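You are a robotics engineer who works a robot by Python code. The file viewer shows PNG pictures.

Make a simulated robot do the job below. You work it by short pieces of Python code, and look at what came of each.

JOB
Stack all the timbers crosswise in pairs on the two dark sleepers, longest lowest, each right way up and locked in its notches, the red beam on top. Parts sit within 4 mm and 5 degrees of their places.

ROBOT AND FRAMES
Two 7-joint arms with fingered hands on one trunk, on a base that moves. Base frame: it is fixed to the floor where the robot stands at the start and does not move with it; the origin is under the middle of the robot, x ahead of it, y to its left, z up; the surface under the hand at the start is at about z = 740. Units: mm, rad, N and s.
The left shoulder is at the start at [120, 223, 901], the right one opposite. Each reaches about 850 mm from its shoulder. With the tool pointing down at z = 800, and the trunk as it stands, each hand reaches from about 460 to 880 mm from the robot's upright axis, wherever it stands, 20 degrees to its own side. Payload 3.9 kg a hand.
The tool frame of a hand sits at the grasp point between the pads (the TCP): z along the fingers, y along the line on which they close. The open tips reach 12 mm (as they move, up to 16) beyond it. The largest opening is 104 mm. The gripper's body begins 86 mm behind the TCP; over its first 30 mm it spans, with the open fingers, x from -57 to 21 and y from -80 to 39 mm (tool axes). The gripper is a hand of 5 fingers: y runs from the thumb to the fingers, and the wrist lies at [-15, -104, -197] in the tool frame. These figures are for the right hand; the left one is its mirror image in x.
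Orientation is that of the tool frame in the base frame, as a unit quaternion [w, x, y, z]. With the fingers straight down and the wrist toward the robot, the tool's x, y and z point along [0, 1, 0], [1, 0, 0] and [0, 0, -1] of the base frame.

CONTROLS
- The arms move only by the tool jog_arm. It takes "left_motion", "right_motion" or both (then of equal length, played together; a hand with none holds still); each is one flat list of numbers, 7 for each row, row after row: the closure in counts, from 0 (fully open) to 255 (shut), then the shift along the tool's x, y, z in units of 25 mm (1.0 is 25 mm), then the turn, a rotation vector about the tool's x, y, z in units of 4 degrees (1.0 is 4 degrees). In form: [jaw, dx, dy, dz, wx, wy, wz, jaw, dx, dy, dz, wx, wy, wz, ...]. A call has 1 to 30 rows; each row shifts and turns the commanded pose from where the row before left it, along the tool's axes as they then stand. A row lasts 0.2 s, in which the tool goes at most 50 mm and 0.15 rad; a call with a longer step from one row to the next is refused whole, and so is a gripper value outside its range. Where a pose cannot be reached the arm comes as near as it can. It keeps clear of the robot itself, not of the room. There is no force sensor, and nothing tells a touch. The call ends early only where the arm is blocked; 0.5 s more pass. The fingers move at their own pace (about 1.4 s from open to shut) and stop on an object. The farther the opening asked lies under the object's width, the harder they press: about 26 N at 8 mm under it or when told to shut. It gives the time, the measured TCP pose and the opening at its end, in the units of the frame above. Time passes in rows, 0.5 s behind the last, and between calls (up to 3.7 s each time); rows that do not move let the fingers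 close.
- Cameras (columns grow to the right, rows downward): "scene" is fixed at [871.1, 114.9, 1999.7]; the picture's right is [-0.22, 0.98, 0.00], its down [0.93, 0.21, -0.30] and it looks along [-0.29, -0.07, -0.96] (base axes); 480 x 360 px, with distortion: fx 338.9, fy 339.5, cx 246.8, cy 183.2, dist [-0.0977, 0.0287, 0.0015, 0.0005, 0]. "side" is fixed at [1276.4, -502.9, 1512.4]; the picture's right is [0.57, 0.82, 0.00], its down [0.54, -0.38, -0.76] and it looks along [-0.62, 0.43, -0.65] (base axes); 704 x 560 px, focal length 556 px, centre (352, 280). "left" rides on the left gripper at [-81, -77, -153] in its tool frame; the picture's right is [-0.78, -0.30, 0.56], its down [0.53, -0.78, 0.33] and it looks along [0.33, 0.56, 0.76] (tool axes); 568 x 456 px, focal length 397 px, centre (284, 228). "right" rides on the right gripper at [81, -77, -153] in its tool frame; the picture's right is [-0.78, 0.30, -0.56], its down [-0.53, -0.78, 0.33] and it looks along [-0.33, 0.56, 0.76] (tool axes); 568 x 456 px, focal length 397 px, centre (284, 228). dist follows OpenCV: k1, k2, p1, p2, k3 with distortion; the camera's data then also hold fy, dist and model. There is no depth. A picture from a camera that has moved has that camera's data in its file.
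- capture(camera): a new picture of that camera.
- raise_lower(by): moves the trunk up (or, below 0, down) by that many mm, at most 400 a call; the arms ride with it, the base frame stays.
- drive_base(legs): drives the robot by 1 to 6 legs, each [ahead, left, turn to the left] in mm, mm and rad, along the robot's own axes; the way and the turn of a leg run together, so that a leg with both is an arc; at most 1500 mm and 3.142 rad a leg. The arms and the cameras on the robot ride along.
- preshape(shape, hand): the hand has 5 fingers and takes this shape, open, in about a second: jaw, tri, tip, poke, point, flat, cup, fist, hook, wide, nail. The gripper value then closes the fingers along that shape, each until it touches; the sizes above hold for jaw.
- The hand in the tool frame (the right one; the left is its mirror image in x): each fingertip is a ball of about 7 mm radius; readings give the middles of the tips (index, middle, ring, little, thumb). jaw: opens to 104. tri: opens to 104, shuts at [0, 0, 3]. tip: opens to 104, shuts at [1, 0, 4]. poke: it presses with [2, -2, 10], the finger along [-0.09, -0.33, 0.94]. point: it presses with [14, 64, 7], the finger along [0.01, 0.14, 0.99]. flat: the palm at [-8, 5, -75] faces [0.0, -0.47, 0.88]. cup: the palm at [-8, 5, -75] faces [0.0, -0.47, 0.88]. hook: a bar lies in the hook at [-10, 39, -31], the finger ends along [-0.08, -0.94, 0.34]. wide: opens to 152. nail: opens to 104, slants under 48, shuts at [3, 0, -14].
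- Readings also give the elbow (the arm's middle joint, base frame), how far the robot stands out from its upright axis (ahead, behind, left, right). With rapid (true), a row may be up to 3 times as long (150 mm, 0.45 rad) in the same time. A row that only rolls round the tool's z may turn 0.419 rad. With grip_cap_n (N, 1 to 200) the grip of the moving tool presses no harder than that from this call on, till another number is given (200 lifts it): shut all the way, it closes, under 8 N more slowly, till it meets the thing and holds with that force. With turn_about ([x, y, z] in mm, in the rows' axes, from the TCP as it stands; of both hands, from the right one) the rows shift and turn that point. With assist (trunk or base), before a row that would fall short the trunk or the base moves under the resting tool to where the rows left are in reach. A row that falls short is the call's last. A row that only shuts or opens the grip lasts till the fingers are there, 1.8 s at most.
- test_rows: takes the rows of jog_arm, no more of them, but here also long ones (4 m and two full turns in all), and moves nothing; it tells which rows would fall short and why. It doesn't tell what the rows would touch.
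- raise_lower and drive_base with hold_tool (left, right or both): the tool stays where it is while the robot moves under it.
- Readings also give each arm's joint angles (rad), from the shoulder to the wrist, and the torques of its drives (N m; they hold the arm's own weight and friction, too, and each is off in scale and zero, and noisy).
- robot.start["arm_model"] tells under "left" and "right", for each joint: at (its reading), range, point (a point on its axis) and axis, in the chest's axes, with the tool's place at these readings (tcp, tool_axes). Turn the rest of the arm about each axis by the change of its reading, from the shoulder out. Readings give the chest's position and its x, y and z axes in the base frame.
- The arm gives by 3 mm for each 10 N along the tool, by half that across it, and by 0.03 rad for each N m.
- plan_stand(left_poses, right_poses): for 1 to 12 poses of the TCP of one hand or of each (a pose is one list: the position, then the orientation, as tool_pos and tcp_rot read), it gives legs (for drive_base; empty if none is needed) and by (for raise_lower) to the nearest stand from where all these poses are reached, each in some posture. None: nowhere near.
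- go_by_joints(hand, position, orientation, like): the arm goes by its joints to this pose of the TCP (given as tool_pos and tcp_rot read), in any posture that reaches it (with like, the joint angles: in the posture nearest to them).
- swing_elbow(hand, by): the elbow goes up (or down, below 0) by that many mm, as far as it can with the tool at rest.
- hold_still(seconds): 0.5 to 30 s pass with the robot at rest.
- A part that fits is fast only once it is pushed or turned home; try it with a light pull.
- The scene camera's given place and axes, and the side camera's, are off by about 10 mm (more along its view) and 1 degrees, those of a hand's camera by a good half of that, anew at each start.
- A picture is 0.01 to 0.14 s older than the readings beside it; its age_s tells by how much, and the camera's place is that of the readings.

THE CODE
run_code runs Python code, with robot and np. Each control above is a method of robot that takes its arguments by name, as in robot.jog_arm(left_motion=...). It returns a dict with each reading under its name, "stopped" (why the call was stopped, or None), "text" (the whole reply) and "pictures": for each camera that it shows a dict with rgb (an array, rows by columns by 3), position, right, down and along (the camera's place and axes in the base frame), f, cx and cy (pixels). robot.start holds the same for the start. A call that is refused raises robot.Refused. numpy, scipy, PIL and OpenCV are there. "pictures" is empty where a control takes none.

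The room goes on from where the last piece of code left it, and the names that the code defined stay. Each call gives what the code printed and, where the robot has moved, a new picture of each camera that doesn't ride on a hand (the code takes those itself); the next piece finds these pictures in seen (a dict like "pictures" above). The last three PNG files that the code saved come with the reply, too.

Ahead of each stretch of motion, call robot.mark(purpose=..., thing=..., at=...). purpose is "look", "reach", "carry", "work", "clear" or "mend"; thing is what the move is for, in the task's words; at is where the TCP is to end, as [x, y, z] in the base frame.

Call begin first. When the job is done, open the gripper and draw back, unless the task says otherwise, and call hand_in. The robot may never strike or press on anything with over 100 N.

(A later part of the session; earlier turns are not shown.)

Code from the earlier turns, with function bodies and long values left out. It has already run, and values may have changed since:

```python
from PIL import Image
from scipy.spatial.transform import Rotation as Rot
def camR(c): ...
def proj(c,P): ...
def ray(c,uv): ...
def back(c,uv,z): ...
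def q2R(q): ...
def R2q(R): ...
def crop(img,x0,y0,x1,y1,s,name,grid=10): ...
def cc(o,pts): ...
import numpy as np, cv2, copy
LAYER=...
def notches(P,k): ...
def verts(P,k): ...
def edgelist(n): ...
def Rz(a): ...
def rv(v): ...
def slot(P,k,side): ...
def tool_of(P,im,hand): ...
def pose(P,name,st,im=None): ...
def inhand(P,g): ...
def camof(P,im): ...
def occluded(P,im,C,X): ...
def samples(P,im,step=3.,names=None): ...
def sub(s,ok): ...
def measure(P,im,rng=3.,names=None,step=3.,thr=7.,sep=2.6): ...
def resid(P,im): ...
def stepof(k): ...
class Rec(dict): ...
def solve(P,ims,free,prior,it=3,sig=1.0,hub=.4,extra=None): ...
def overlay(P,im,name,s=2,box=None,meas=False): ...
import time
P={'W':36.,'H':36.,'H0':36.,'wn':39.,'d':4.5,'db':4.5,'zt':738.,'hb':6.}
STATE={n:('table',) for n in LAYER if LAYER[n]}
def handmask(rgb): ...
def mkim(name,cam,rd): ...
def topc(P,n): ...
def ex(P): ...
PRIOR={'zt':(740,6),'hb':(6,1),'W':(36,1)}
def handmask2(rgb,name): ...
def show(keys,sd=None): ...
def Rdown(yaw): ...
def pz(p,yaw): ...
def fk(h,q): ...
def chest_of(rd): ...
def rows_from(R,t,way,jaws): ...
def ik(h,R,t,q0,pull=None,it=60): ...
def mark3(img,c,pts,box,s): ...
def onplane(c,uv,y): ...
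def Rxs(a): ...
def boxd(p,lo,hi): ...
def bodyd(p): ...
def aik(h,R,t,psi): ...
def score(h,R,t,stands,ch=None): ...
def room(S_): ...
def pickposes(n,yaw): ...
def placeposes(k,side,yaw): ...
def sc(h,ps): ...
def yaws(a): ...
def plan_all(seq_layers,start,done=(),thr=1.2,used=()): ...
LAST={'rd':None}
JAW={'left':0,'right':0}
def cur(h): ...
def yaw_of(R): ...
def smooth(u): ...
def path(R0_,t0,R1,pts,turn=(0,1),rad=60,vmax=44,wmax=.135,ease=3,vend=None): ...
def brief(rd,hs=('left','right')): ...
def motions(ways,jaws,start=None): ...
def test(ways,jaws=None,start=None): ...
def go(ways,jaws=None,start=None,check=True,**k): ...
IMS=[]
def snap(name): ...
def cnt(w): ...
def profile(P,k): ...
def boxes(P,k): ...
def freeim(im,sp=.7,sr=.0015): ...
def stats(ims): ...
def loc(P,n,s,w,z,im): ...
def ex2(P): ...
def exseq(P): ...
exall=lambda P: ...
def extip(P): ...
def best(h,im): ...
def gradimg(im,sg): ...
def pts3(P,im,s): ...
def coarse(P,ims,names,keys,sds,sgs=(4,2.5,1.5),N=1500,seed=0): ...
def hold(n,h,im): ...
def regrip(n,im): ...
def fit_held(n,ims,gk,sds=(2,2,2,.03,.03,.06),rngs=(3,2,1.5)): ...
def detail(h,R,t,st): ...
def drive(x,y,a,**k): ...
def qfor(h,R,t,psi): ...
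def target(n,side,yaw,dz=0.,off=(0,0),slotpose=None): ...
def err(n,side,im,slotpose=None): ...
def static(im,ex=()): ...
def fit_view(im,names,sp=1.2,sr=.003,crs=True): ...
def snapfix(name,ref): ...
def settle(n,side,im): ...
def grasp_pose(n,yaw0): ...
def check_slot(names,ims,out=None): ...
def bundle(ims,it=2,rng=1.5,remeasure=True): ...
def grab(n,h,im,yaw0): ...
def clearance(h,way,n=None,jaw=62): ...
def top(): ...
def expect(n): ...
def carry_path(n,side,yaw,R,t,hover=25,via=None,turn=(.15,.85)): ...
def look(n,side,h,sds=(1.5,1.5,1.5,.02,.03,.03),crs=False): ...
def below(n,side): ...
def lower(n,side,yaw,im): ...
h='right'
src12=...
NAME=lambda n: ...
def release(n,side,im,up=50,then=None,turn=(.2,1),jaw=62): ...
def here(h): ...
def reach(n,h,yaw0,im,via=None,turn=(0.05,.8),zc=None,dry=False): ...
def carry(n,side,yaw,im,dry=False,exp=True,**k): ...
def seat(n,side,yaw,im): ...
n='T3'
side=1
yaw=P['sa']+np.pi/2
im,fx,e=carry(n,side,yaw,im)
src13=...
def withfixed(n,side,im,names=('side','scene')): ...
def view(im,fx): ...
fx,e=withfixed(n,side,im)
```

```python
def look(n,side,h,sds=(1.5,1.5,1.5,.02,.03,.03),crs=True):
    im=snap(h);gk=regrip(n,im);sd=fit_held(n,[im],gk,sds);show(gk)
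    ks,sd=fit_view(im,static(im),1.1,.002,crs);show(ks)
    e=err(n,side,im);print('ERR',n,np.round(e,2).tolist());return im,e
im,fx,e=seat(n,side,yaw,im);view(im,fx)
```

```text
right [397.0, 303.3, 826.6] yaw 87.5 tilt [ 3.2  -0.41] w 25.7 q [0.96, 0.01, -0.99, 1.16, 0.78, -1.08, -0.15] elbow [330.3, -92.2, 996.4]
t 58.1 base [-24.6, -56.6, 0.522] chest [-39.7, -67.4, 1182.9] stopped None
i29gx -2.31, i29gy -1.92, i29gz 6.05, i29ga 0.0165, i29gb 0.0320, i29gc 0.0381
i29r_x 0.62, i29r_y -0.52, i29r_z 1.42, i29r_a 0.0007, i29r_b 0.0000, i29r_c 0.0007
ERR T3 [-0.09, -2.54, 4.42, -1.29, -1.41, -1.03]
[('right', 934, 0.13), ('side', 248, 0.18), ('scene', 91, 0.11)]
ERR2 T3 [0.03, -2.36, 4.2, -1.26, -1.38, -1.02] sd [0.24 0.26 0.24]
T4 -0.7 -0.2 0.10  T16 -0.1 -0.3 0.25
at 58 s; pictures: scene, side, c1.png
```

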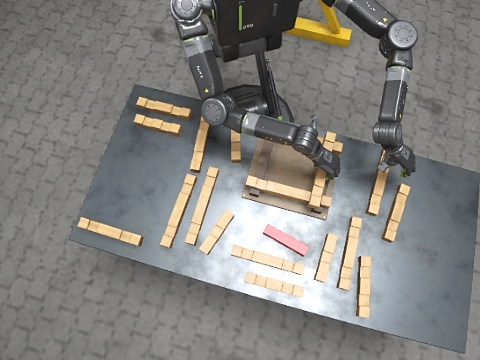

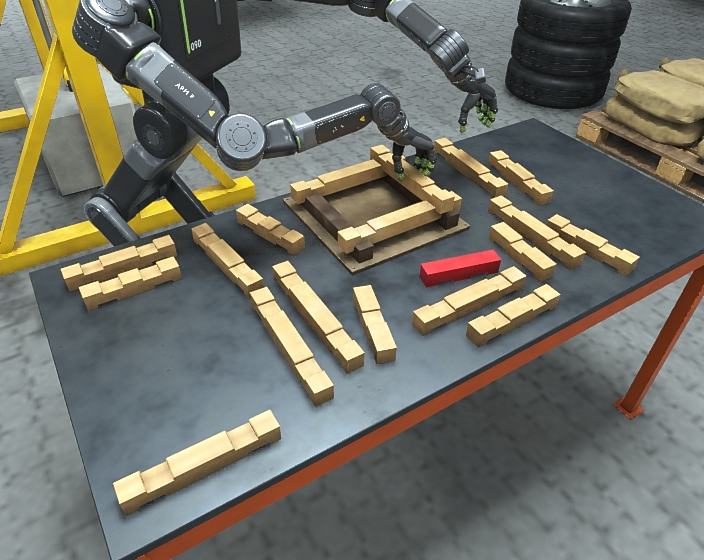

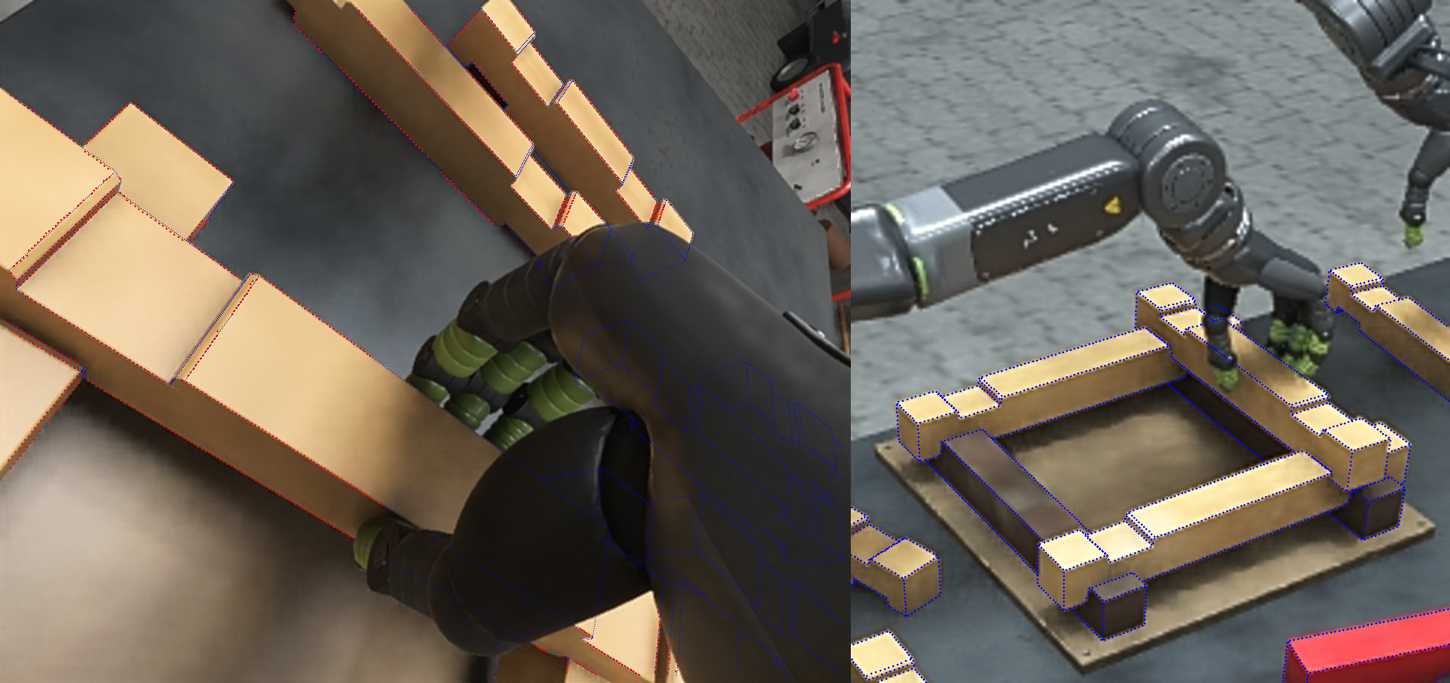

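```python
imh=[i for i in IMS if i['id']=='i24' and i['name']=='right'][0]
sv=STATE[n];STATE[n]=imh['state'][n];Rt,tt=target(n,side,yaw,0,slotpose=below(n,side));STATE[n]=sv
def pr(l,R,t): print(l,np.round(t,2),'yaw %.2f'%np.degrees(yaw_of(R)),np.round(np.degrees(R[:2,2]),2))
pr('hover fit',*tool_of(P,imh,h));pr('hover cam',*imh['tools'][h]);pr('hover rd',*imh['rd'][h]);pr('target',Rt,tt)
pr('now fit',*tool_of(P,im,h));pr('now cam',*im['tools'][h]);pr('now rd',*im['rd'][h])
print(imh['full']['time'],im['full']['time'],LAST['rd']['time'],imh['cam']['age_s'],im['cam']['age_s'])
for i in IMS[-12:]: print(i['id'],i['name'],i['full']['time'],i['full']['right_tool_pos'],i['full']['right_tcp_rot'],i['full']['right_fingertips'][::2], i['full']['right_joint torques'])
im2,e=look(n,side,h,(1,1,1,.02,.02,.02));pr('now2 cam',*im2['tools'][h])
```

```text
hover fit [401.06 303.27 848.63] yaw 88.64 [ 1.14 -0.1 ]
hover cam [399.24 303.77 848.14] yaw 88.67 [ 1.12 -0.16]
hover rd [400.1 303.2 850.7] yaw 88.63 [ 1.03 -0.01]
target [398.41 303.72 821.56] yaw 87.75 [ 2.91 -0.25]
now fit [397.99 302.43 825.42] yaw 87.52 [ 3.16 -0.53]
now cam [397.22 302.8  824.18] yaw 87.48 [ 3.2 -0.6]
now rd [397.  303.3 826.6] yaw 87.47 [ 3.2  -0.41]
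56.7 58.1 58.1 0.045 0.025
i19 side 42.1 [508.1, 193.9, 801.9] [0.01, 0.72, 0.694, -0.004] [[5.9, 20.2, 3.9], [-27.7, 20.7, 0.2], [0.1, -24.7, 2.2]] [16.22, -1.79, 2.5, 5.42, -0.95, 0.33, 0.09]
i19 scene 42.1 [508.1, 193.9, 801.9] [0.01, 0.72, 0.694, -0.004] [[5.9, 20.2, 3.9], [-27.7, 20.7, 0.2], [0.1, -24.7, 2.2]] [16.22, -1.79, 2.5, 5.42, -0.95, 0.33, 0.09]
i22 right 44.4 [508.2, 192.3, 852.0] [0.01, 0.72, 0.694, -0.004] [[5.3, 37.2, 4.6], [-26.6, 39.1, 0.7], [0.1, -39.2, 2.8]] [16.56, -3.14, 2.47, 4.8, -0.5, 0.18, 0.0]
i23 right 51.2 [524.2, -402.8, 766.6] [0.001, 0.034, 0.999, 0.001] [[5.1, 21.2, 3.2], [-27.6, 20.5, -0.1], [2.2, -23.8, 3.7]] [5.46, 16.76, 4.61, -0.3, 0.89, -0.19, 0.05]
i24 right 56.7 [400.1, 303.2, 850.7] [0.009, 0.012, 1.0, 0.0] [[5.7, 19.5, 4.2], [-27.1, 20.4, -0.1], [-0.6, -25.4, 2.9]] [17.2, -3.1, 4.35, 5.66, 0.36, 0.91, 0.04]
i24 side 56.7 [400.1, 303.2, 850.7] [0.009, 0.012, 1.0, 0.0] [[5.7, 19.5, 4.2], [-27.1, 20.4, -0.1], [-0.6, -25.4, 2.9]] [17.2, -3.1, 4.35, 5.66, 0.36, 0.91, 0.04]
i24 scene 56.7 [400.1, 303.2, 850.7] [0.009, 0.012, 1.0, 0.0] [[5.7, 19.5, 4.2], [-27.1, 20.4, -0.1], [-0.6, -25.4, 2.9]] [17.2, -3.1, 4.35, 5.66, 0.36, 0.91, 0.04]
i24 side 56.7 [400.1, 303.2, 850.7] [0.009, 0.012, 1.0, 0.0] [[5.7, 19.5, 4.2], [-27.1, 20.4, -0.1], [-0.6, -25.4, 2.9]] [17.2, -3.1, 4.35, 5.66, 0.36, 0.91, 0.04]
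i24 scene 56.7 [400.1, 303.2, 850.7] [0.009, 0.012, 1.0, 0.0] [[5.7, 19.5, 4.2], [-27.1, 20.4, -0.1], [-0.6, -25.4, 2.9]] [17.2, -3.1, 4.35, 5.66, 0.36, 0.91, 0.04]
i29 right 58.1 [397.0, 303.3, 826.6] [0.028, 0.022, 0.999, -0.003] [[5.7, 19.5, 4.2], [-27.1, 20.4, -0.1], [-0.1, -25.3, 2.8]] [13.65, -3.37, 2.36, 4.18, 0.16, 0.96, 0.17]
i29 side 58.1 [397.0, 303.3, 826.6] [0.028, 0.022, 0.999, -0.003] [[5.7, 19.5, 4.2], [-27.1, 20.4, -0.1], [-0.1, -25.3, 2.8]] [13.65, -3.37, 2.36, 4.18, 0.16, 0.96, 0.17]
i29 scene 58.1 [397.0, 303.3, 826.6] [0.028, 0.022, 0.999, -0.003] [[5.7, 19.5, 4.2], [-27.1, 20.4, -0.1], [-0.1, -25.3, 2.8]] [13.65, -3.37, 2.36, 4.18, 0.16, 0.96, 0.17]
i32gx -2.31, i32gy -1.92, i32gz 6.04, i32ga 0.0165, i32gb 0.0317, i32gc 0.0383
i32r_x 0.77, i32r_y -0.37, i32r_z 1.33, i32r_a 0.0008, i32r_b 0.0004, i32r_c 0.0008
ERR T3 [0.05, -2.39, 4.33, -1.29, -1.4, -1.03]
now2 cam [397.22 302.8  824.18] yaw 87.48 [ 3.2 -0.6]
at 58 s; pictures: none, as the robot has not moved
```

```python
robot.mark(purpose='mend',thing=NAME(n),at=tt.tolist())
R1=Rz(np.radians(.7))@Rt
w=[(Rt,tt+[0,0,5]),(Rz(np.radians(.3))@Rt,tt+[0,0.2,9]),(R1,tt+[0,.5,10])]
rd=go({h:w},start={h:(Rt,tt-[0,0,1])});brief(rd,[h])
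im,e=look(n,side,h,(1,1,1,.02,.02,.02));fx,e=withfixed(n,side,im);pr('now fit',*tool_of(P,im,h));pr('cmd',*w[-1]);view(im,fx)
```

```text
right [396.7, 303.7, 833.3] yaw 88.2 tilt [ 3.09 -0.28] w 24.8 q [0.96, 0.02, -0.98, 1.17, 0.79, -1.09, -0.16] elbow [334.2, -96.6, 997.9]
t 59.0 base [-24.6, -56.5, 0.522] chest [-38.6, -66.3, 1183.1] stopped None
i33gx -2.14, i33gy -1.61, i33gz 6.33, i33ga 0.0024, i33gb 0.0509, i33gc 0.0445
i33r_x 1.42, i33r_y -0.80, i33r_z 1.03, i33r_a 0.0004, i33r_b 0.0005, i33r_c 0.0013
ERR T3 [-0.31, -1.5, 10.2, -0.35, -0.15, -0.62]
[('right', 918, 0.13), ('side', 245, 0.17), ('scene', 91, 0.1)]
ERR2 T3 [-0.32, -1.43, 10.01, -0.32, -0.14, -0.65] sd [0.25 0.27 0.25]
T4 -0.6 -0.1 0.15  T16 -0.0 -0.3 0.25
now fit [398.19 302.71 831.55] yaw 88.25 [ 3.03 -0.35]
cmd [398.41 304.22 831.56] yaw 88.45 [ 2.92 -0.22]
at 59 s; pictures: scene, side, c1.png
```

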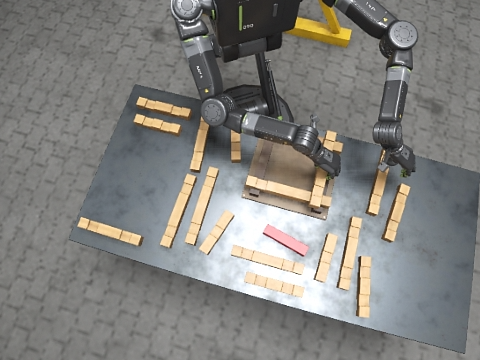

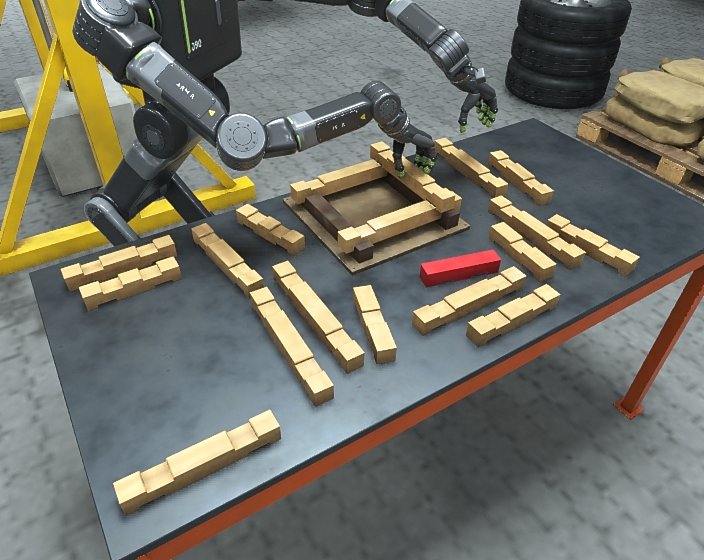

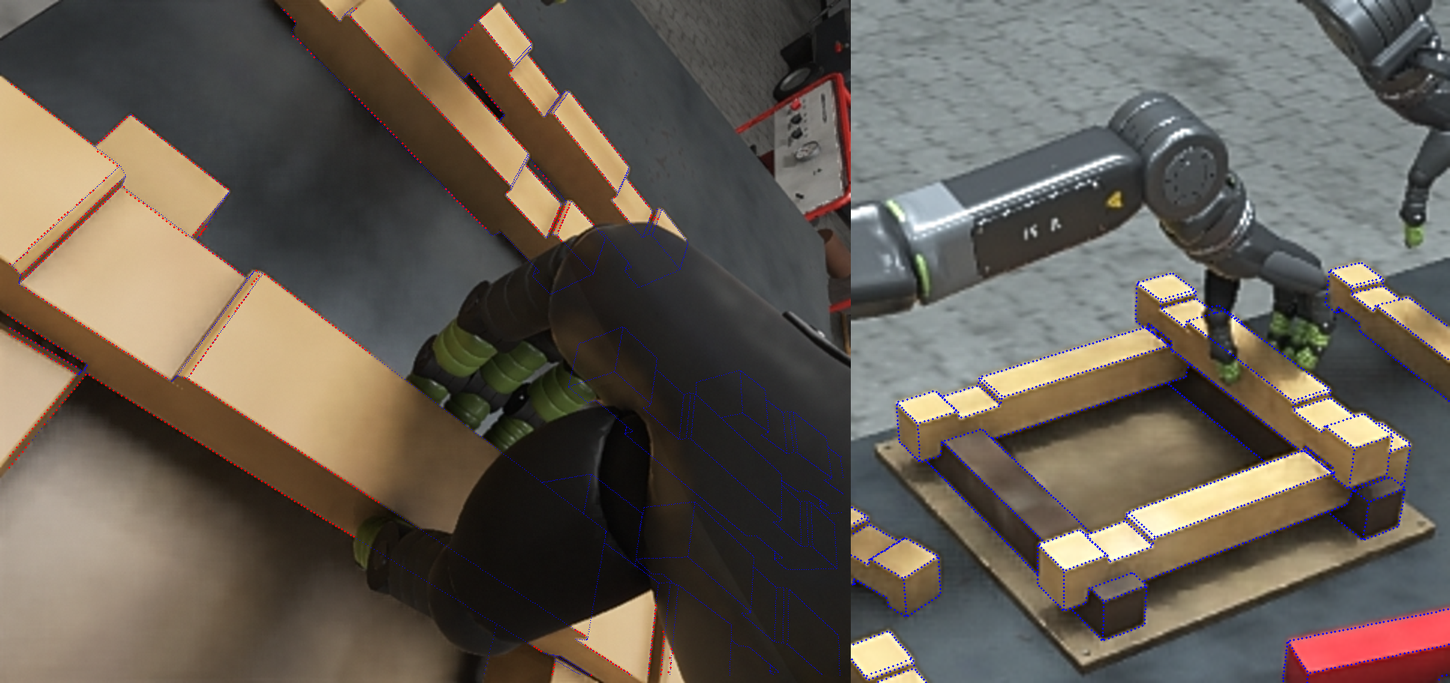

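```python
def step_to(n,side,yaw,im,zs):
    h=STATE[n][1];R,t=tool_of(P,im,h);Rt,tt=target(n,side,yaw,0,slotpose=below(n,side))
    w=[(Rt,tt+[0,0,z]) for z in zs]
    rd=go({h:w},start={h:(R,t)});brief(rd,[h])
    im,e=look(n,side,h,(1,1,1,.02,.02,.02));fx,e=withfixed(n,side,im)
    R2,t2=tool_of(P,im,h);print('fit-cmd',np.round(t2-w[-1][1],2),np.round(np.degrees(Rot.from_matrix(R2@Rt.T).as_rotvec()),2))
    return im,fx,e
robot.mark(purpose='carry',thing=NAME(n),at=tt.tolist())
im,fx,e=step_to(n,side,yaw,im,[9.5,7,3,0,-1]);view(im,fx)
```

```text
right [397.6, 304.5, 823.9] yaw 88.8 tilt [ 3.09 -0.26] w 24.8 q [0.96, 0.01, -0.98, 1.14, 0.8, -1.07, -0.19] elbow [331.1, -97.0, 992.5]
t 60.4 base [-24.6, -56.6, 0.522] chest [-38.6, -66.3, 1183.2] stopped None
i36gx -2.23, i36gy -1.61, i36gz 6.32, i36ga 0.0003, i36gb 0.0565, i36gc 0.0452
i36r_x 1.19, i36r_y -0.44, i36r_z 1.28, i36r_a 0.0014, i36r_b -0.0008, i36r_c 0.0014
ERR T3 [-0.07, -0.45, 0.33, -0.23, 0.2, -0.13]
[('right', 937, 0.15), ('side', 247, 0.18), ('scene', 91, 0.11)]
ERR2 T3 [-0.07, -0.29, 0.15, -0.21, 0.21, -0.16] sd [0.24 0.24 0.24]
T4 -0.9 -0.1 0.17  T16 0.2 -0.3 0.23
fit-cmd [-0.01 -0.    1.13] [-0.33 -0.09 -0.12]
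at 60 s; pictures: scene, side, c1.png
```

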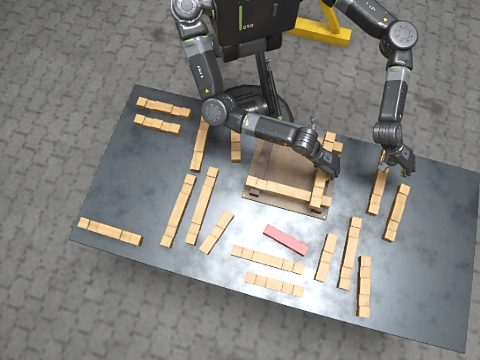

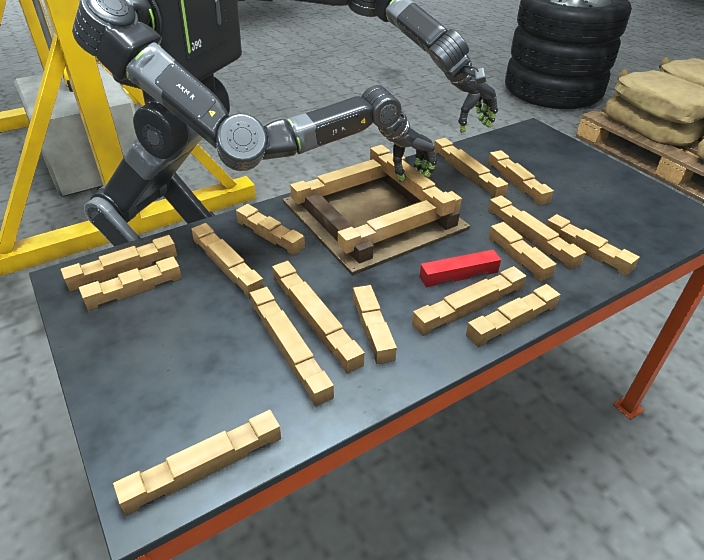

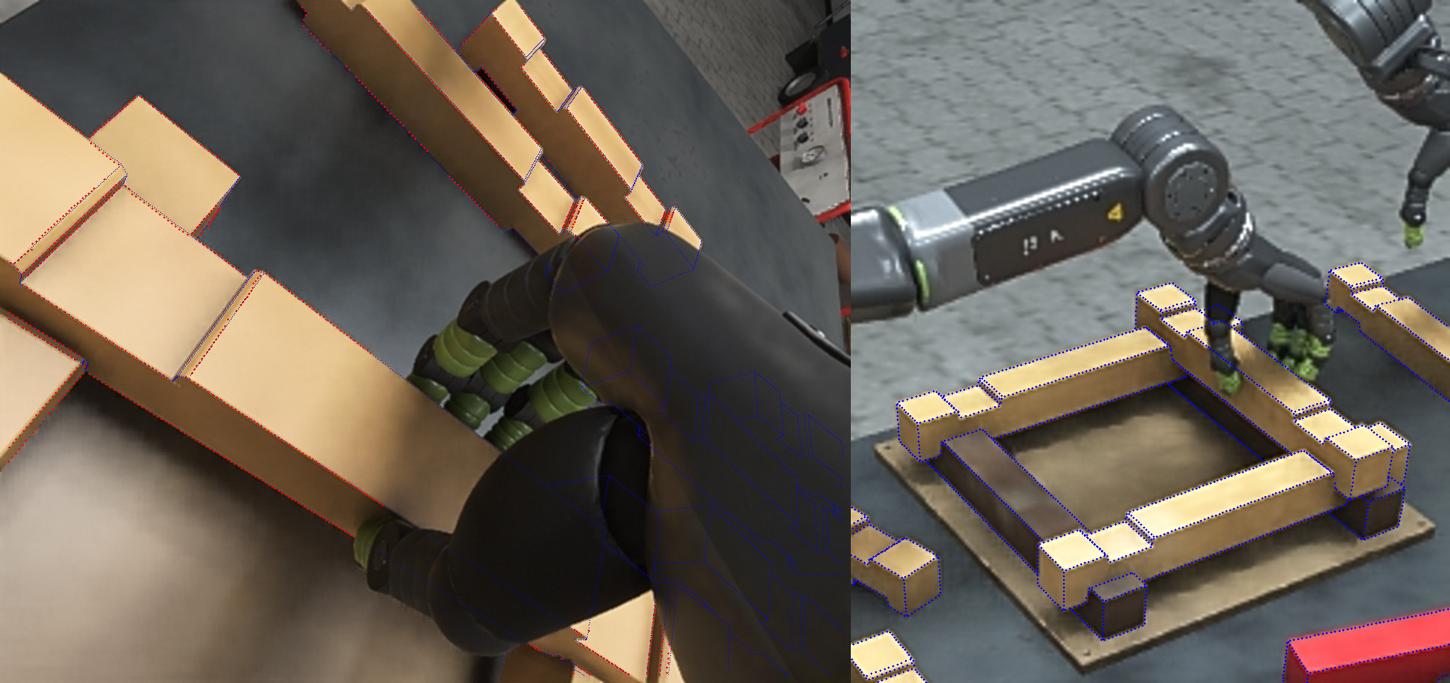

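```python
release('T3',1,im)
im=here('right')
im=reach('T9','right',np.pi/2,im,via=[[470,165,895]],zc=870)
n='T9';side=-1;yaw=P['sa']+np.pi/2;EXP=[.03,.04]
im,fx,e=carry(n,side,yaw,im);view(im,fx)
```

```text
clear [11 22 33]
right [396.0, 302.6, 873.0] yaw 88.7 tilt [ 2.97 -0.26] w 61.9 q [1.01, 0.02, -0.96, 1.23, 0.82, -1.18, -0.14] elbow [344.9, -97.7, 1008.3]
t 63.5 base [-24.6, -56.6, 0.522] chest [-38.6, -66.4, 1183.1] stopped None
i39r_x -0.50, i39r_y -0.09, i39r_z -0.71, i39r_a -0.0010, i39r_b -0.0007, i39r_c -0.0001
[('right', 340, 0.28)]
16 [30 32 37 56 70 69 66 63 64 71 88 81 54 22 13 12]
right [616.6, -105.9, 760.9] yaw 86.3 tilt [-0.1   0.58] w 24.7 q [0.68, 0.77, -0.57, 1.07, 1.51, -1.15, -1.13] elbow [356.1, -353.1, 999.6]
t 69.7 base [-24.6, -56.6, 0.522] chest [-38.5, -67.6, 1182.5] stopped None
i40gx 4.13, i40gy -1.71, i40gz 1.12, i40ga 0.0040, i40gb -0.0023, i40gc 0.0669
[('right', 469, 0.13)]
13 [27 27 41 67 75 70 57 53 56 59 45 22 11]
right [391.3, 96.2, 844.5] yaw 88.7 tilt [1.49 0.21] w 24.7 q [0.68, 0.59, -0.82, 1.91, 0.93, -1.23, -0.11] elbow [345.3, -297.3, 964.4]
t 72.9 base [-24.6, -56.6, 0.522] chest [-39.7, -67.3, 1182.1] stopped None
i41gx 3.97, i41gy -1.79, i41gz 1.73, i41ga 0.0096, i41gb -0.0118, i41gc 0.0482
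i41r_x 1.75, i41r_y -1.29, i41r_z 1.13, i41r_a 0.0001, i41r_b 0.0018, i41r_c 0.0012
ERR T9 [1.26, -4.72, 27.58, -0.34, -2.09, -0.35]
[('right', 1544, 0.16), ('side', 264, 0.19), ('scene', 125, 0.08)]
ERR2 T9 [1.16, -4.69, 27.23, -0.3, -2.05, -0.33] sd [0.1  0.05 0.2 ]
T4 -0.5 -0.2 0.21  T16 -0.2 -0.3 0.22  T3 -0.6 -0.7 -0.17
at 73 s; pictures: scene, side, c1.png
```

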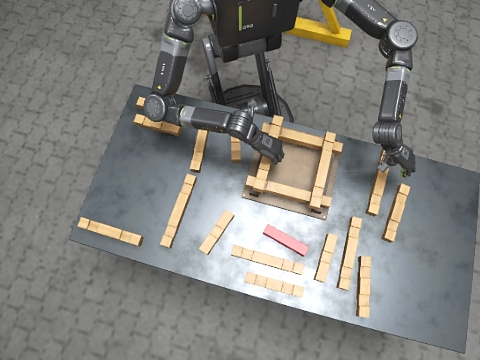

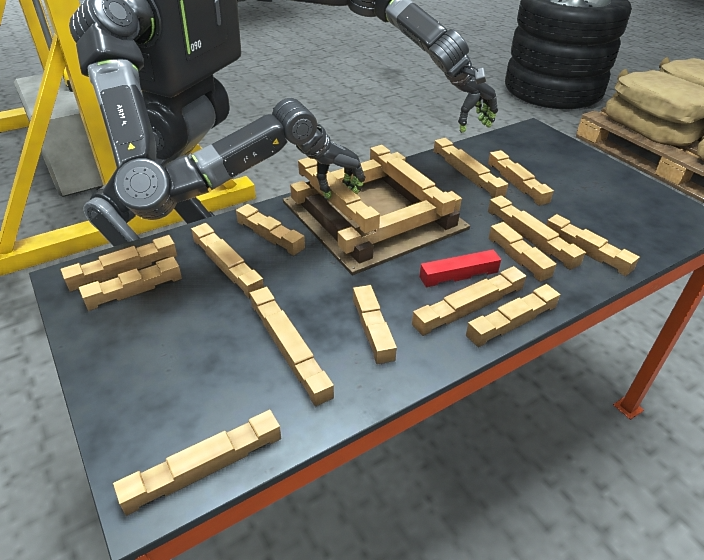

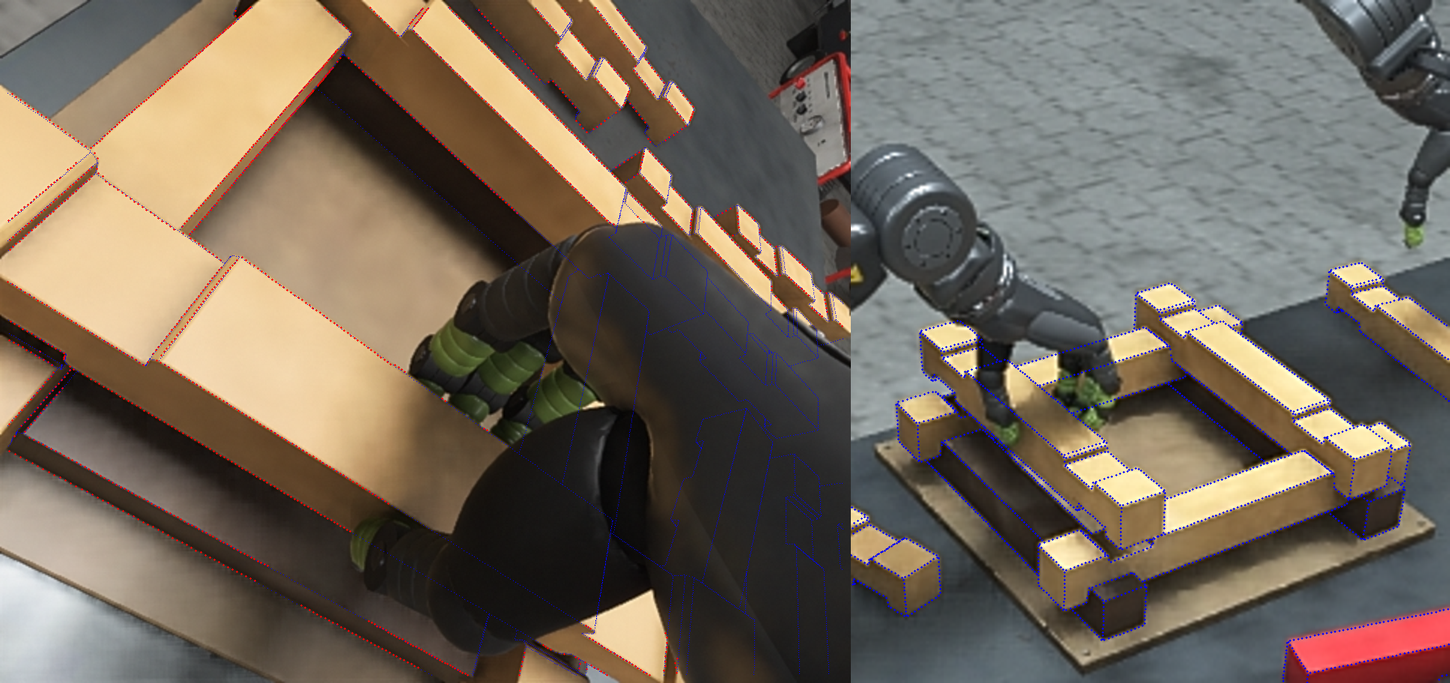

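```python
def cmdpose(h):
    k=h+' fingertips at the last pose, as now bent (base frame)';T=[]
    for ax in range(3):
        for s in (1,-1):
            row=[JAW[h],0,0,0,0,0,0];row[1+ax]=s*80.
            T.append(np.array(robot.test_rows(**{h+'_motion':row})[k],float).mean(0))
    T=np.array(T);R=(T[0::2]-T[1::2]).T/4000;U,_,Vt=np.linalg.svd(R);R=U@Vt
    return R,T.mean(0)-R@np.array(LAST['rd'][h+'_fingertips']).mean(0)
t0=time.time();Rc_,tc_=cmdpose('right');print(time.time()-t0);pr('cmd',Rc_,tc_);pr('fit',*tool_of(P,im,'right'));pr('rd',*im['rd']['right'])
pr('left cmd',*cmdpose('left'));pr('left rd',*cur('left'))
```

```text
Traceback (most recent call last):
  File "code41", line 10, in <module>
    t0=time.time();Rc_,tc_=cmdpose('right');print(time.time()-t0);pr('cmd',Rc_,tc_);pr('fit',*tool_of(P,im,'right'));pr('rd',*im['rd']['right'])
                           ~~~~~~~^^^^^^^^^
  File "code41", line 7, in cmdpose
    T.append(np.array(robot.test_rows(**{h+'_motion':row})[k],float).mean(0))
                      ~~~~~~~~~~~~~~~^^^^^^^^^^^^^^^^^^^^^
Refused: 80.0 is not a number from -60 to 60
at 73 s; pictures: none, as the robot has not moved
```

```python
def cmdpose(h):
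    k=h+' fingertips at the last pose, as now bent (base frame)';T=[]
    for ax in range(3):
        for s in (1,-1):
            row=[JAW[h],0,0,0,0,0,0];row[1+ax]=s*40.
            T.append(np.array(robot.test_rows(**{h+'_motion':row})[k],float).mean(0))
    T=np.array(T);R=(T[0::2]-T[1::2]).T/2000;U,_,Vt=np.linalg.svd(R);R=U@Vt
    return R,T.mean(0)-R@np.array(LAST['rd'][h+'_fingertips']).mean(0)
t0=time.time();Rc_,tc_=cmdpose('right');print(time.time()-t0);pr('cmd',Rc_,tc_);pr('fit',*tool_of(P,im,'right'));pr('rd',*im['rd']['right']);pr('cam',*im['tools']['right'])
pr('left cmd',*cmdpose('left'));pr('left rd',*cur('left'))
```

```text
5.333505630493164
cmd [392.5   97.95 845.3 ] yaw 88.75 [1.65 0.2 ]
fit [392.21  95.8  844.36] yaw 88.77 [1.44 0.13]
rd [391.3  96.2 844.5] yaw 88.74 [1.49 0.21]
cam [390.56  97.07 843.57] yaw 88.70 [1.52 0.09]
left cmd [373.63 537.4  879.04] yaw 82.06 [ 0.06 -0.09]
left rd [373.8 538.3 877.9] yaw 81.98 [ 0.1  -0.24]
at 73 s; pictures: scene, side
```

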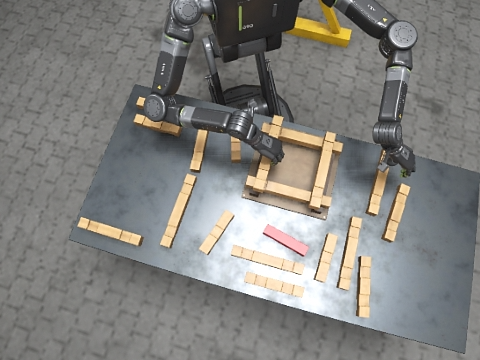

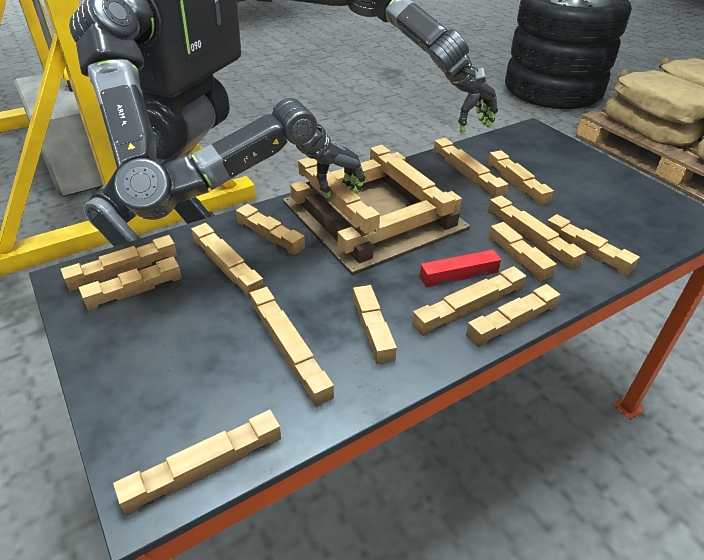

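```python
CMD={'right':(Rc_,tc_),'left':cmdpose('left')}
src14=r'''
def go(ways,jaws=None,start=None,check=True,**k):
    kw=motions(ways,jaws,start)
    if check and not test(ways,jaws,start): raise RuntimeError('out of reach')
    rd=robot.jog_arm(**kw,**k);LAST['rd']=rd
    for h in ways:
        rows=np.array(kw[h+'_motion']).reshape(-1,7);JAW[h]=float(rows[-1,0]);R,t=CMD[h]
        for r in rows: t=t+R@r[1:4]*25;R=R@rv(r[4:]*np.radians(4))
        CMD[h]=(R,t)
    if rd['stopped']: print('STOPPED',rd['text']);raise RuntimeError('stopped')
    return rd
def release(n,side,im,up=50,then=None,turn=(.2,1),jaw=62):
    h=STATE[n][1];R,t=CMD[h];e=err(n,side,im)
    assert abs(e[2])<1.6 and abs(e[4])<.7,'not seated'
    if then is None: w=path(R,t,R,[t+[0,0,up]],vmax=25,ease=1.5)
    else: w=path(R,t,then[0],[t+[0,0,max(up,85)]]+list(then[1]),turn=turn,rad=60)
    assert test({h:w},start={h:(R,t)})
    settle(n,side,im);print('clear',clearance(h,w,jaw=jaw))
    robot.mark(purpose='clear',thing=NAME(n),at=w[-1][1].tolist())
    rd=go({h:[(R,t)]+w},{h:cnt(jaw)},start={h:(R,t)},check=False);brief(rd,[h])
def reach(n,h,yaw0,via=None,turn=(0.05,.8),zc=None,dry=False,gz=0):
    Rn,tn=grasp_pose(n,yaw0);R,t=CMD[h];tn=tn+[0,0,gz]+Rn@np.array([-1. if h=='right' else 1.,0,0])
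    zc=zc or tn[2]+90;far=np.linalg.norm((t-tn)[:2])>25
    pts=(via or [])+([[tn[0],tn[1],zc]] if far else [tn+[0,0,35]])+[tn]
    w=path(R,t,Rn,pts,turn=turn if far else (0,.5),rad=55,vmax=44 if far else 28,ease=3 if far else 2)
    cl=clearance(h,w);print(len(w),cl)
    if dry: return test({h:w},start={h:(R,t)})
    assert cl.min()>=8 and len(w)<=28
    robot.mark(purpose='reach',thing=NAME(n),at=tn.tolist())
    rd=go({h:w+[w[-1]]*2},{h:[cnt(62)]*len(w)+[cnt(62),255]},start={h:(R,t)});brief(rd,[h])
    im=snap(h);gk=hold(n,h,im);sd=fit_held(n,[im],gk);show(gk);stats([im])
    assert 18<rd[h+'_gripper_width']<38
    return im
def carry(n,side,yaw,dry=False,exp=True,**k):
    h=STATE[n][1]
    if exp: expect(n)
    R,t=CMD[h];w=carry_path(n,side,yaw,R,t,**k);cl=clearance(h,w,n);print(len(w),cl)
    if dry: return test({h:w},start={h:(R,t)})
    assert cl.min()>=7 and len(w)<=30
    robot.mark(purpose='carry',thing=NAME(n),at=target(n,side,yaw)[1].tolist())
    rd=go({h:w},start={h:(R,t)});brief(rd,[h])
    im,e=look(n,side,h);fx,e=withfixed(n,side,im);return im,fx,e
def seat(n,side,yaw,im):
    e=err(n,side,im)
    assert abs(e[0])<7 and abs(e[1])<7 and 18<e[2]<33 and np.median(np.abs(resid(P,im)))<.4
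    im,fx,e=step_to(n,side,yaw,im,[(e[2]+18)/2,18,14,10.5])
    assert abs(e[0])<2.2 and abs(e[1])<3 and e[2]<12.5 and abs(e[4])<1.2,'look first'
    return step_to(n,side,yaw,im,[9.5,7,3,0,-1])
'''
open('lib14.py','w').write(src14);exec(src14)
im,fx,e=seat(n,side,yaw,im);view(im,fx)
```

```text
right [391.5, 101.5, 827.9] yaw 89.2 tilt [-0.45  0.92] w 24.7 q [0.66, 0.57, -0.83, 1.85, 0.96, -1.18, -0.16] elbow [340.9, -297.4, 959.0]
t 75.0 base [-24.6, -56.6, 0.522] chest [-39.7, -67.4, 1182.1] stopped None
i44gx 3.83, i44gy -1.78, i44gz 1.71, i44ga 0.0104, i44gb -0.0085, i44gc 0.0431
i44r_x 1.15, i44r_y -0.19, i44r_z 0.77, i44r_a 0.0008, i44r_b -0.0002, i44r_c 0.0003
ERR T9 [1.08, 0.21, 10.65, 0.08, 0.0, 0.44]
[('right', 1560, 0.16), ('side', 284, 0.18), ('scene', 130, 0.07)]
ERR2 T9 [1.09, 0.21, 10.64, 0.11, 0.05, 0.46] sd [0.09 0.05 0.18]
T4 0.0 -0.2 0.21  T16 -0.3 -0.3 0.24  T3 -0.6 -0.6 -0.14
fit-cmd [0.61 0.37 0.11] [ 0.15 -0.13  0.18]
right [392.1, 101.5, 819.8] yaw 88.9 tilt [-0.45  0.81] w 25.2 q [0.65, 0.57, -0.83, 1.84, 0.95, -1.16, -0.16] elbow [336.2, -298.6, 955.4]
t 76.3 base [-24.6, -56.6, 0.522] chest [-38.5, -68.2, 1181.8] stopped None
i47gx 3.34, i47gy -1.84, i47gz 1.29, i47ga 0.0084, i47gb 0.0060, i47gc 0.0508
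i47r_x 2.43, i47r_y -0.79, i47r_z -0.17, i47r_a 0.0011, i47r_b 0.0015, i47r_c 0.0007
ERR T9 [1.09, 0.18, 2.64, 0.16, 0.83, -0.36]
[('right', 1509, 0.14), ('side', 271, 0.18), ('scene', 125, 0.08)]
ERR2 T9 [1.11, 0.17, 2.65, 0.18, 0.88, -0.35] sd [0.08 0.05 0.18]
T4 0.1 -0.2 0.24  T16 -0.3 -0.3 0.24  T3 -0.5 -0.6 -0.13
fit-cmd [0.53 0.2  3.23] [0.1  0.05 0.09]
at 76 s; pictures: scene, side, c1.png
```

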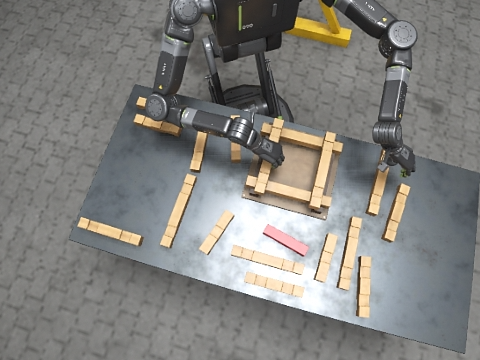

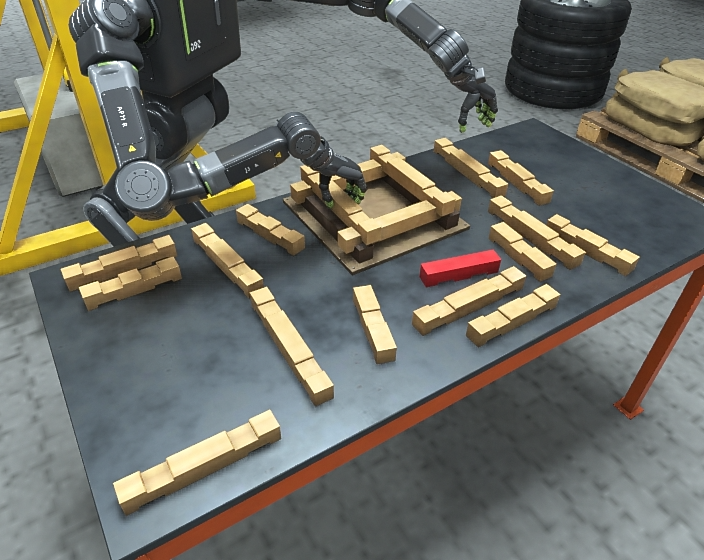

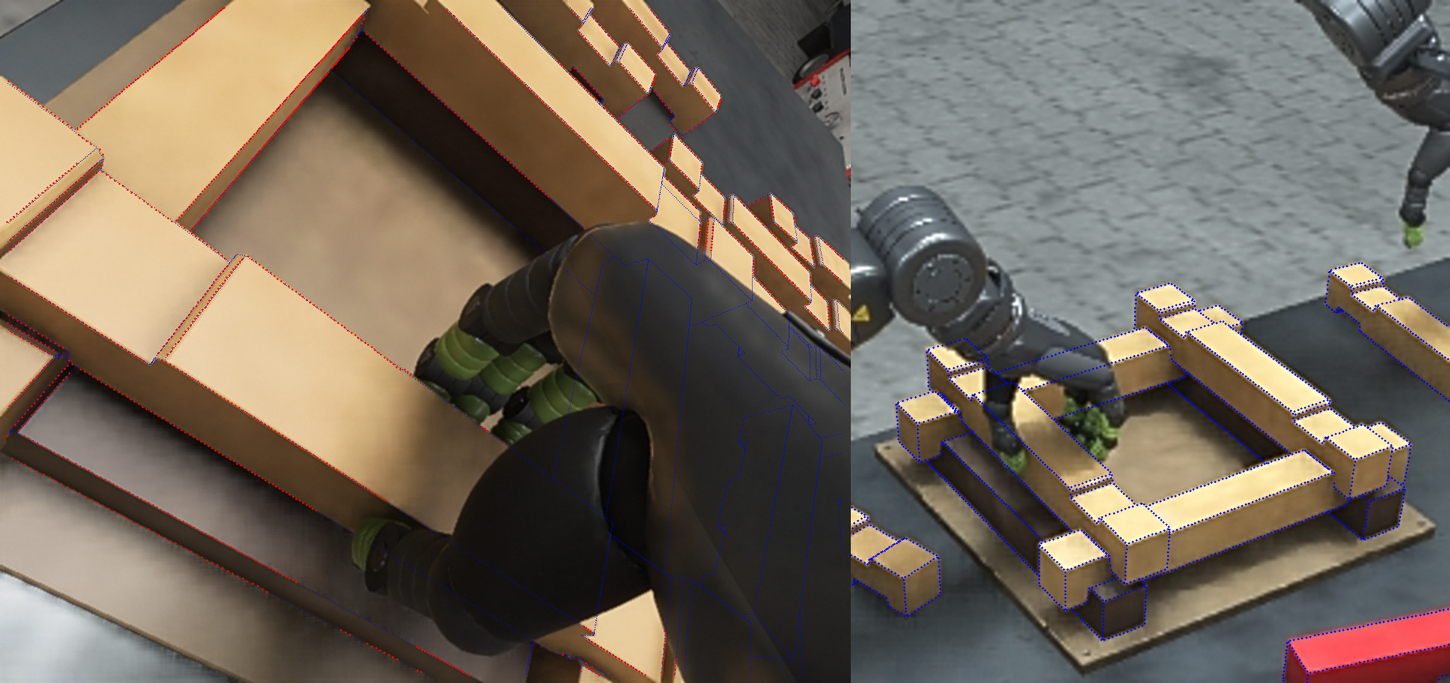

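```python
def nudge(n,side,dxy,dyaw,zs):
    h=STATE[n][1];R,t=CMD[h];R1=Rz(np.radians(dyaw))@R
    rd=go({h:[(R1,t+[dxy[0],dxy[1],z]) for z in zs]},start={h:(R,t)});brief(rd,[h])
    im,e=look(n,side,h,(1,1,1,.02,.02,.02));fx,e=withfixed(n,side,im);return im,fx,e
robot.mark(purpose='work',thing=NAME(n),at=CMD['right'][1].tolist())
im,fx,e=nudge(n,side,(-.5,-.5),.55,[3,3,1,0]);view(im,fx)
```

```text
right [392.4, 101.0, 817.7] yaw 88.9 tilt [-0.46  0.23] w 24.8 q [0.65, 0.57, -0.84, 1.84, 0.94, -1.17, -0.16] elbow [340.4, -294.7, 954.8]
t 77.4 base [-24.6, -56.5, 0.522] chest [-38.8, -66.9, 1182.3] stopped None
i50gx 3.26, i50gy -1.73, i50gz 1.70, i50ga 0.0078, i50gb -0.0118, i50gc 0.0513
i50r_x 1.46, i50r_y -1.77, i50r_z 0.66, i50r_a -0.0004, i50r_b 0.0008, i50r_c 0.0004
ERR T9 [0.92, -0.16, 0.01, -0.32, -0.3, -0.3]
[('right', 1535, 0.14), ('side', 275, 0.18), ('scene', 127, 0.08)]
ERR2 T9 [0.93, -0.15, -0.03, -0.3, -0.26, -0.29] sd [0.08 0.05 0.18]
T4 0.1 -0.2 0.26  T16 -0.3 -0.3 0.24  T3 -0.5 -0.6 -0.12
at 77 s; pictures: scene, side, c1.png
```

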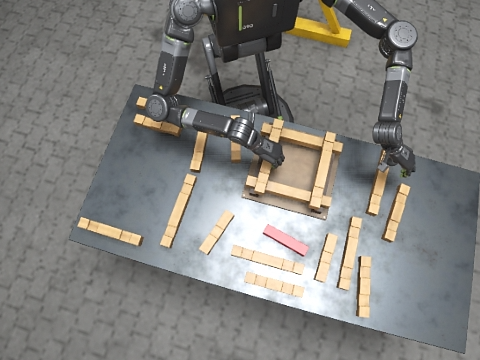

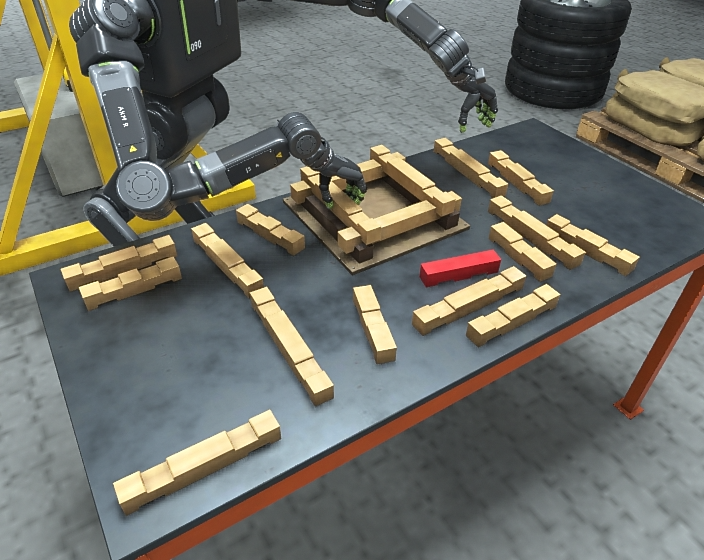

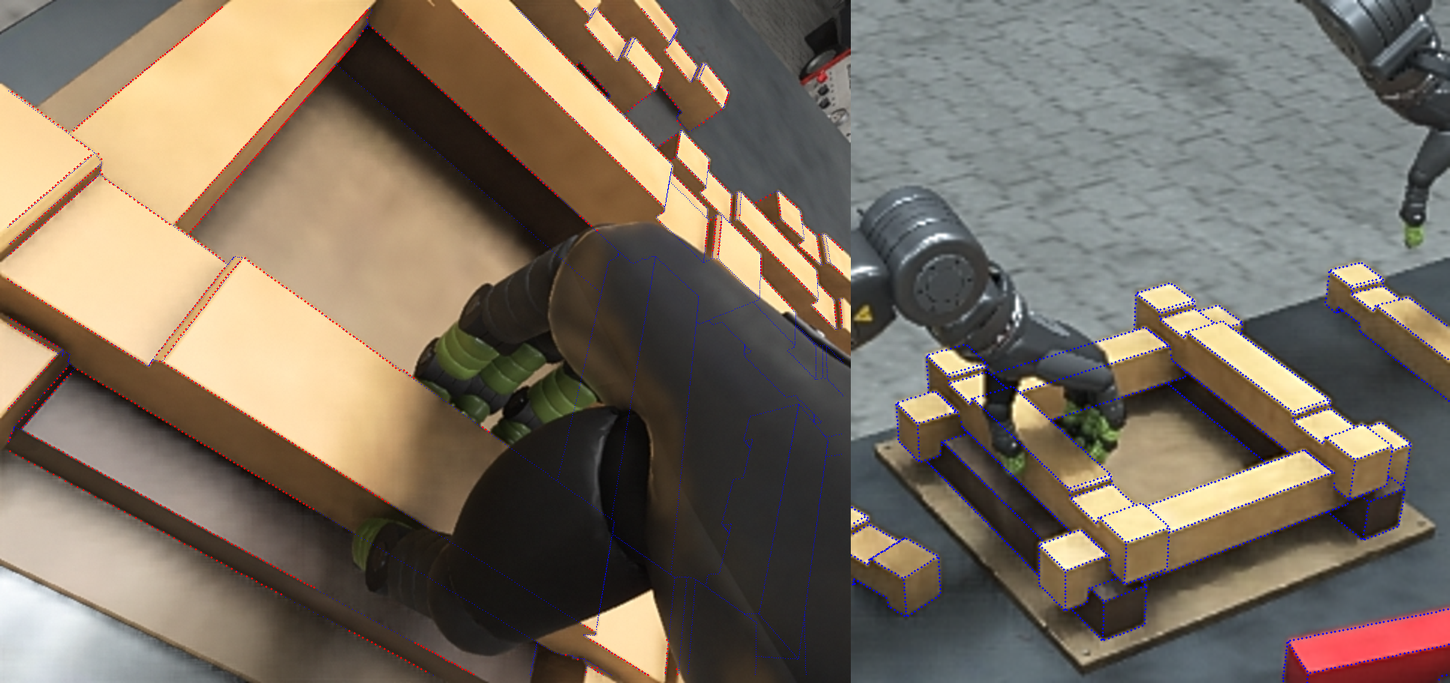

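```python
release('T9',-1,im)
im=reach('T8','right',np.pi/2,via=[[450,20,885]],zc=865)
n='T8';side=1;yaw=P['sa'];EXP=[.015,.042]
im,fx,e=carry(n,side,yaw);view(im,fx)
```

```text
clear [10 17 27]
right [391.2, 100.9, 866.7] yaw 89.2 tilt [-0.34  0.23] w 61.9 q [0.72, 0.58, -0.8, 1.91, 1.0, -1.27, -0.1] elbow [352.9, -290.0, 972.9]
t 79.7 base [-24.6, -56.6, 0.522] chest [-38.9, -66.9, 1182.3] stopped None
14 [28 29 35 45 61 70 91 87 83 78 54 21 13 13]
right [651.2, -190.6, 766.4] yaw 84.3 tilt [0.01 0.11] w 25.4 q [0.73, 0.82, -0.48, 0.84, 1.56, -1.25, -1.34] elbow [364.1, -363.9, 1014.9]
t 85.8 base [-24.6, -56.6, 0.522] chest [-37.6, -69.3, 1181.8] stopped None
i53gx 3.12, i53gy -0.92, i53gz 6.67, i53ga 0.0006, i53gb 0.0024, i53gc 0.0737
[('right', 463, 0.09)]
19 [18 18 44 73 91 81 56 42 28 29 30 31 32 34 36 38 36 22 11]
right [489.4, 191.9, 869.2] yaw -1.5 tilt [-0.09 -0.89] w 24.1 q [0.94, 0.05, -0.92, 1.35, 0.09, -1.78, 1.3] elbow [337.1, -108.5, 990.2]
t 90.8 base [-24.6, -56.6, 0.522] chest [-39.0, -66.6, 1181.7] stopped None
i54gx 2.01, i54gy -1.37, i54gz 6.86, i54ga 0.0014, i54gb 0.0306, i54gc 0.0337
i54r_x -1.37, i54r_y -0.89, i54r_z -0.07, i54r_a 0.0013, i54r_b 0.0004, i54r_c -0.0007
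ERR T8 [-1.53, 1.02, 24.04, 0.21, -0.82, 0.46]
[('right', 1081, 0.19), ('side', 332, 0.13), ('scene', 137, 0.14)]
ERR2 T8 [-1.53, 0.78, 24.07, 0.26, -0.76, 0.43] sd [0.18 0.21 0.21]
T4 0.1 -0.1 0.27  T16 -0.3 -0.4 0.25  T3 -0.2 -0.5 -0.19  T9 0.9 -0.4 -0.30
at 91 s; pictures: scene, side, c1.png
```

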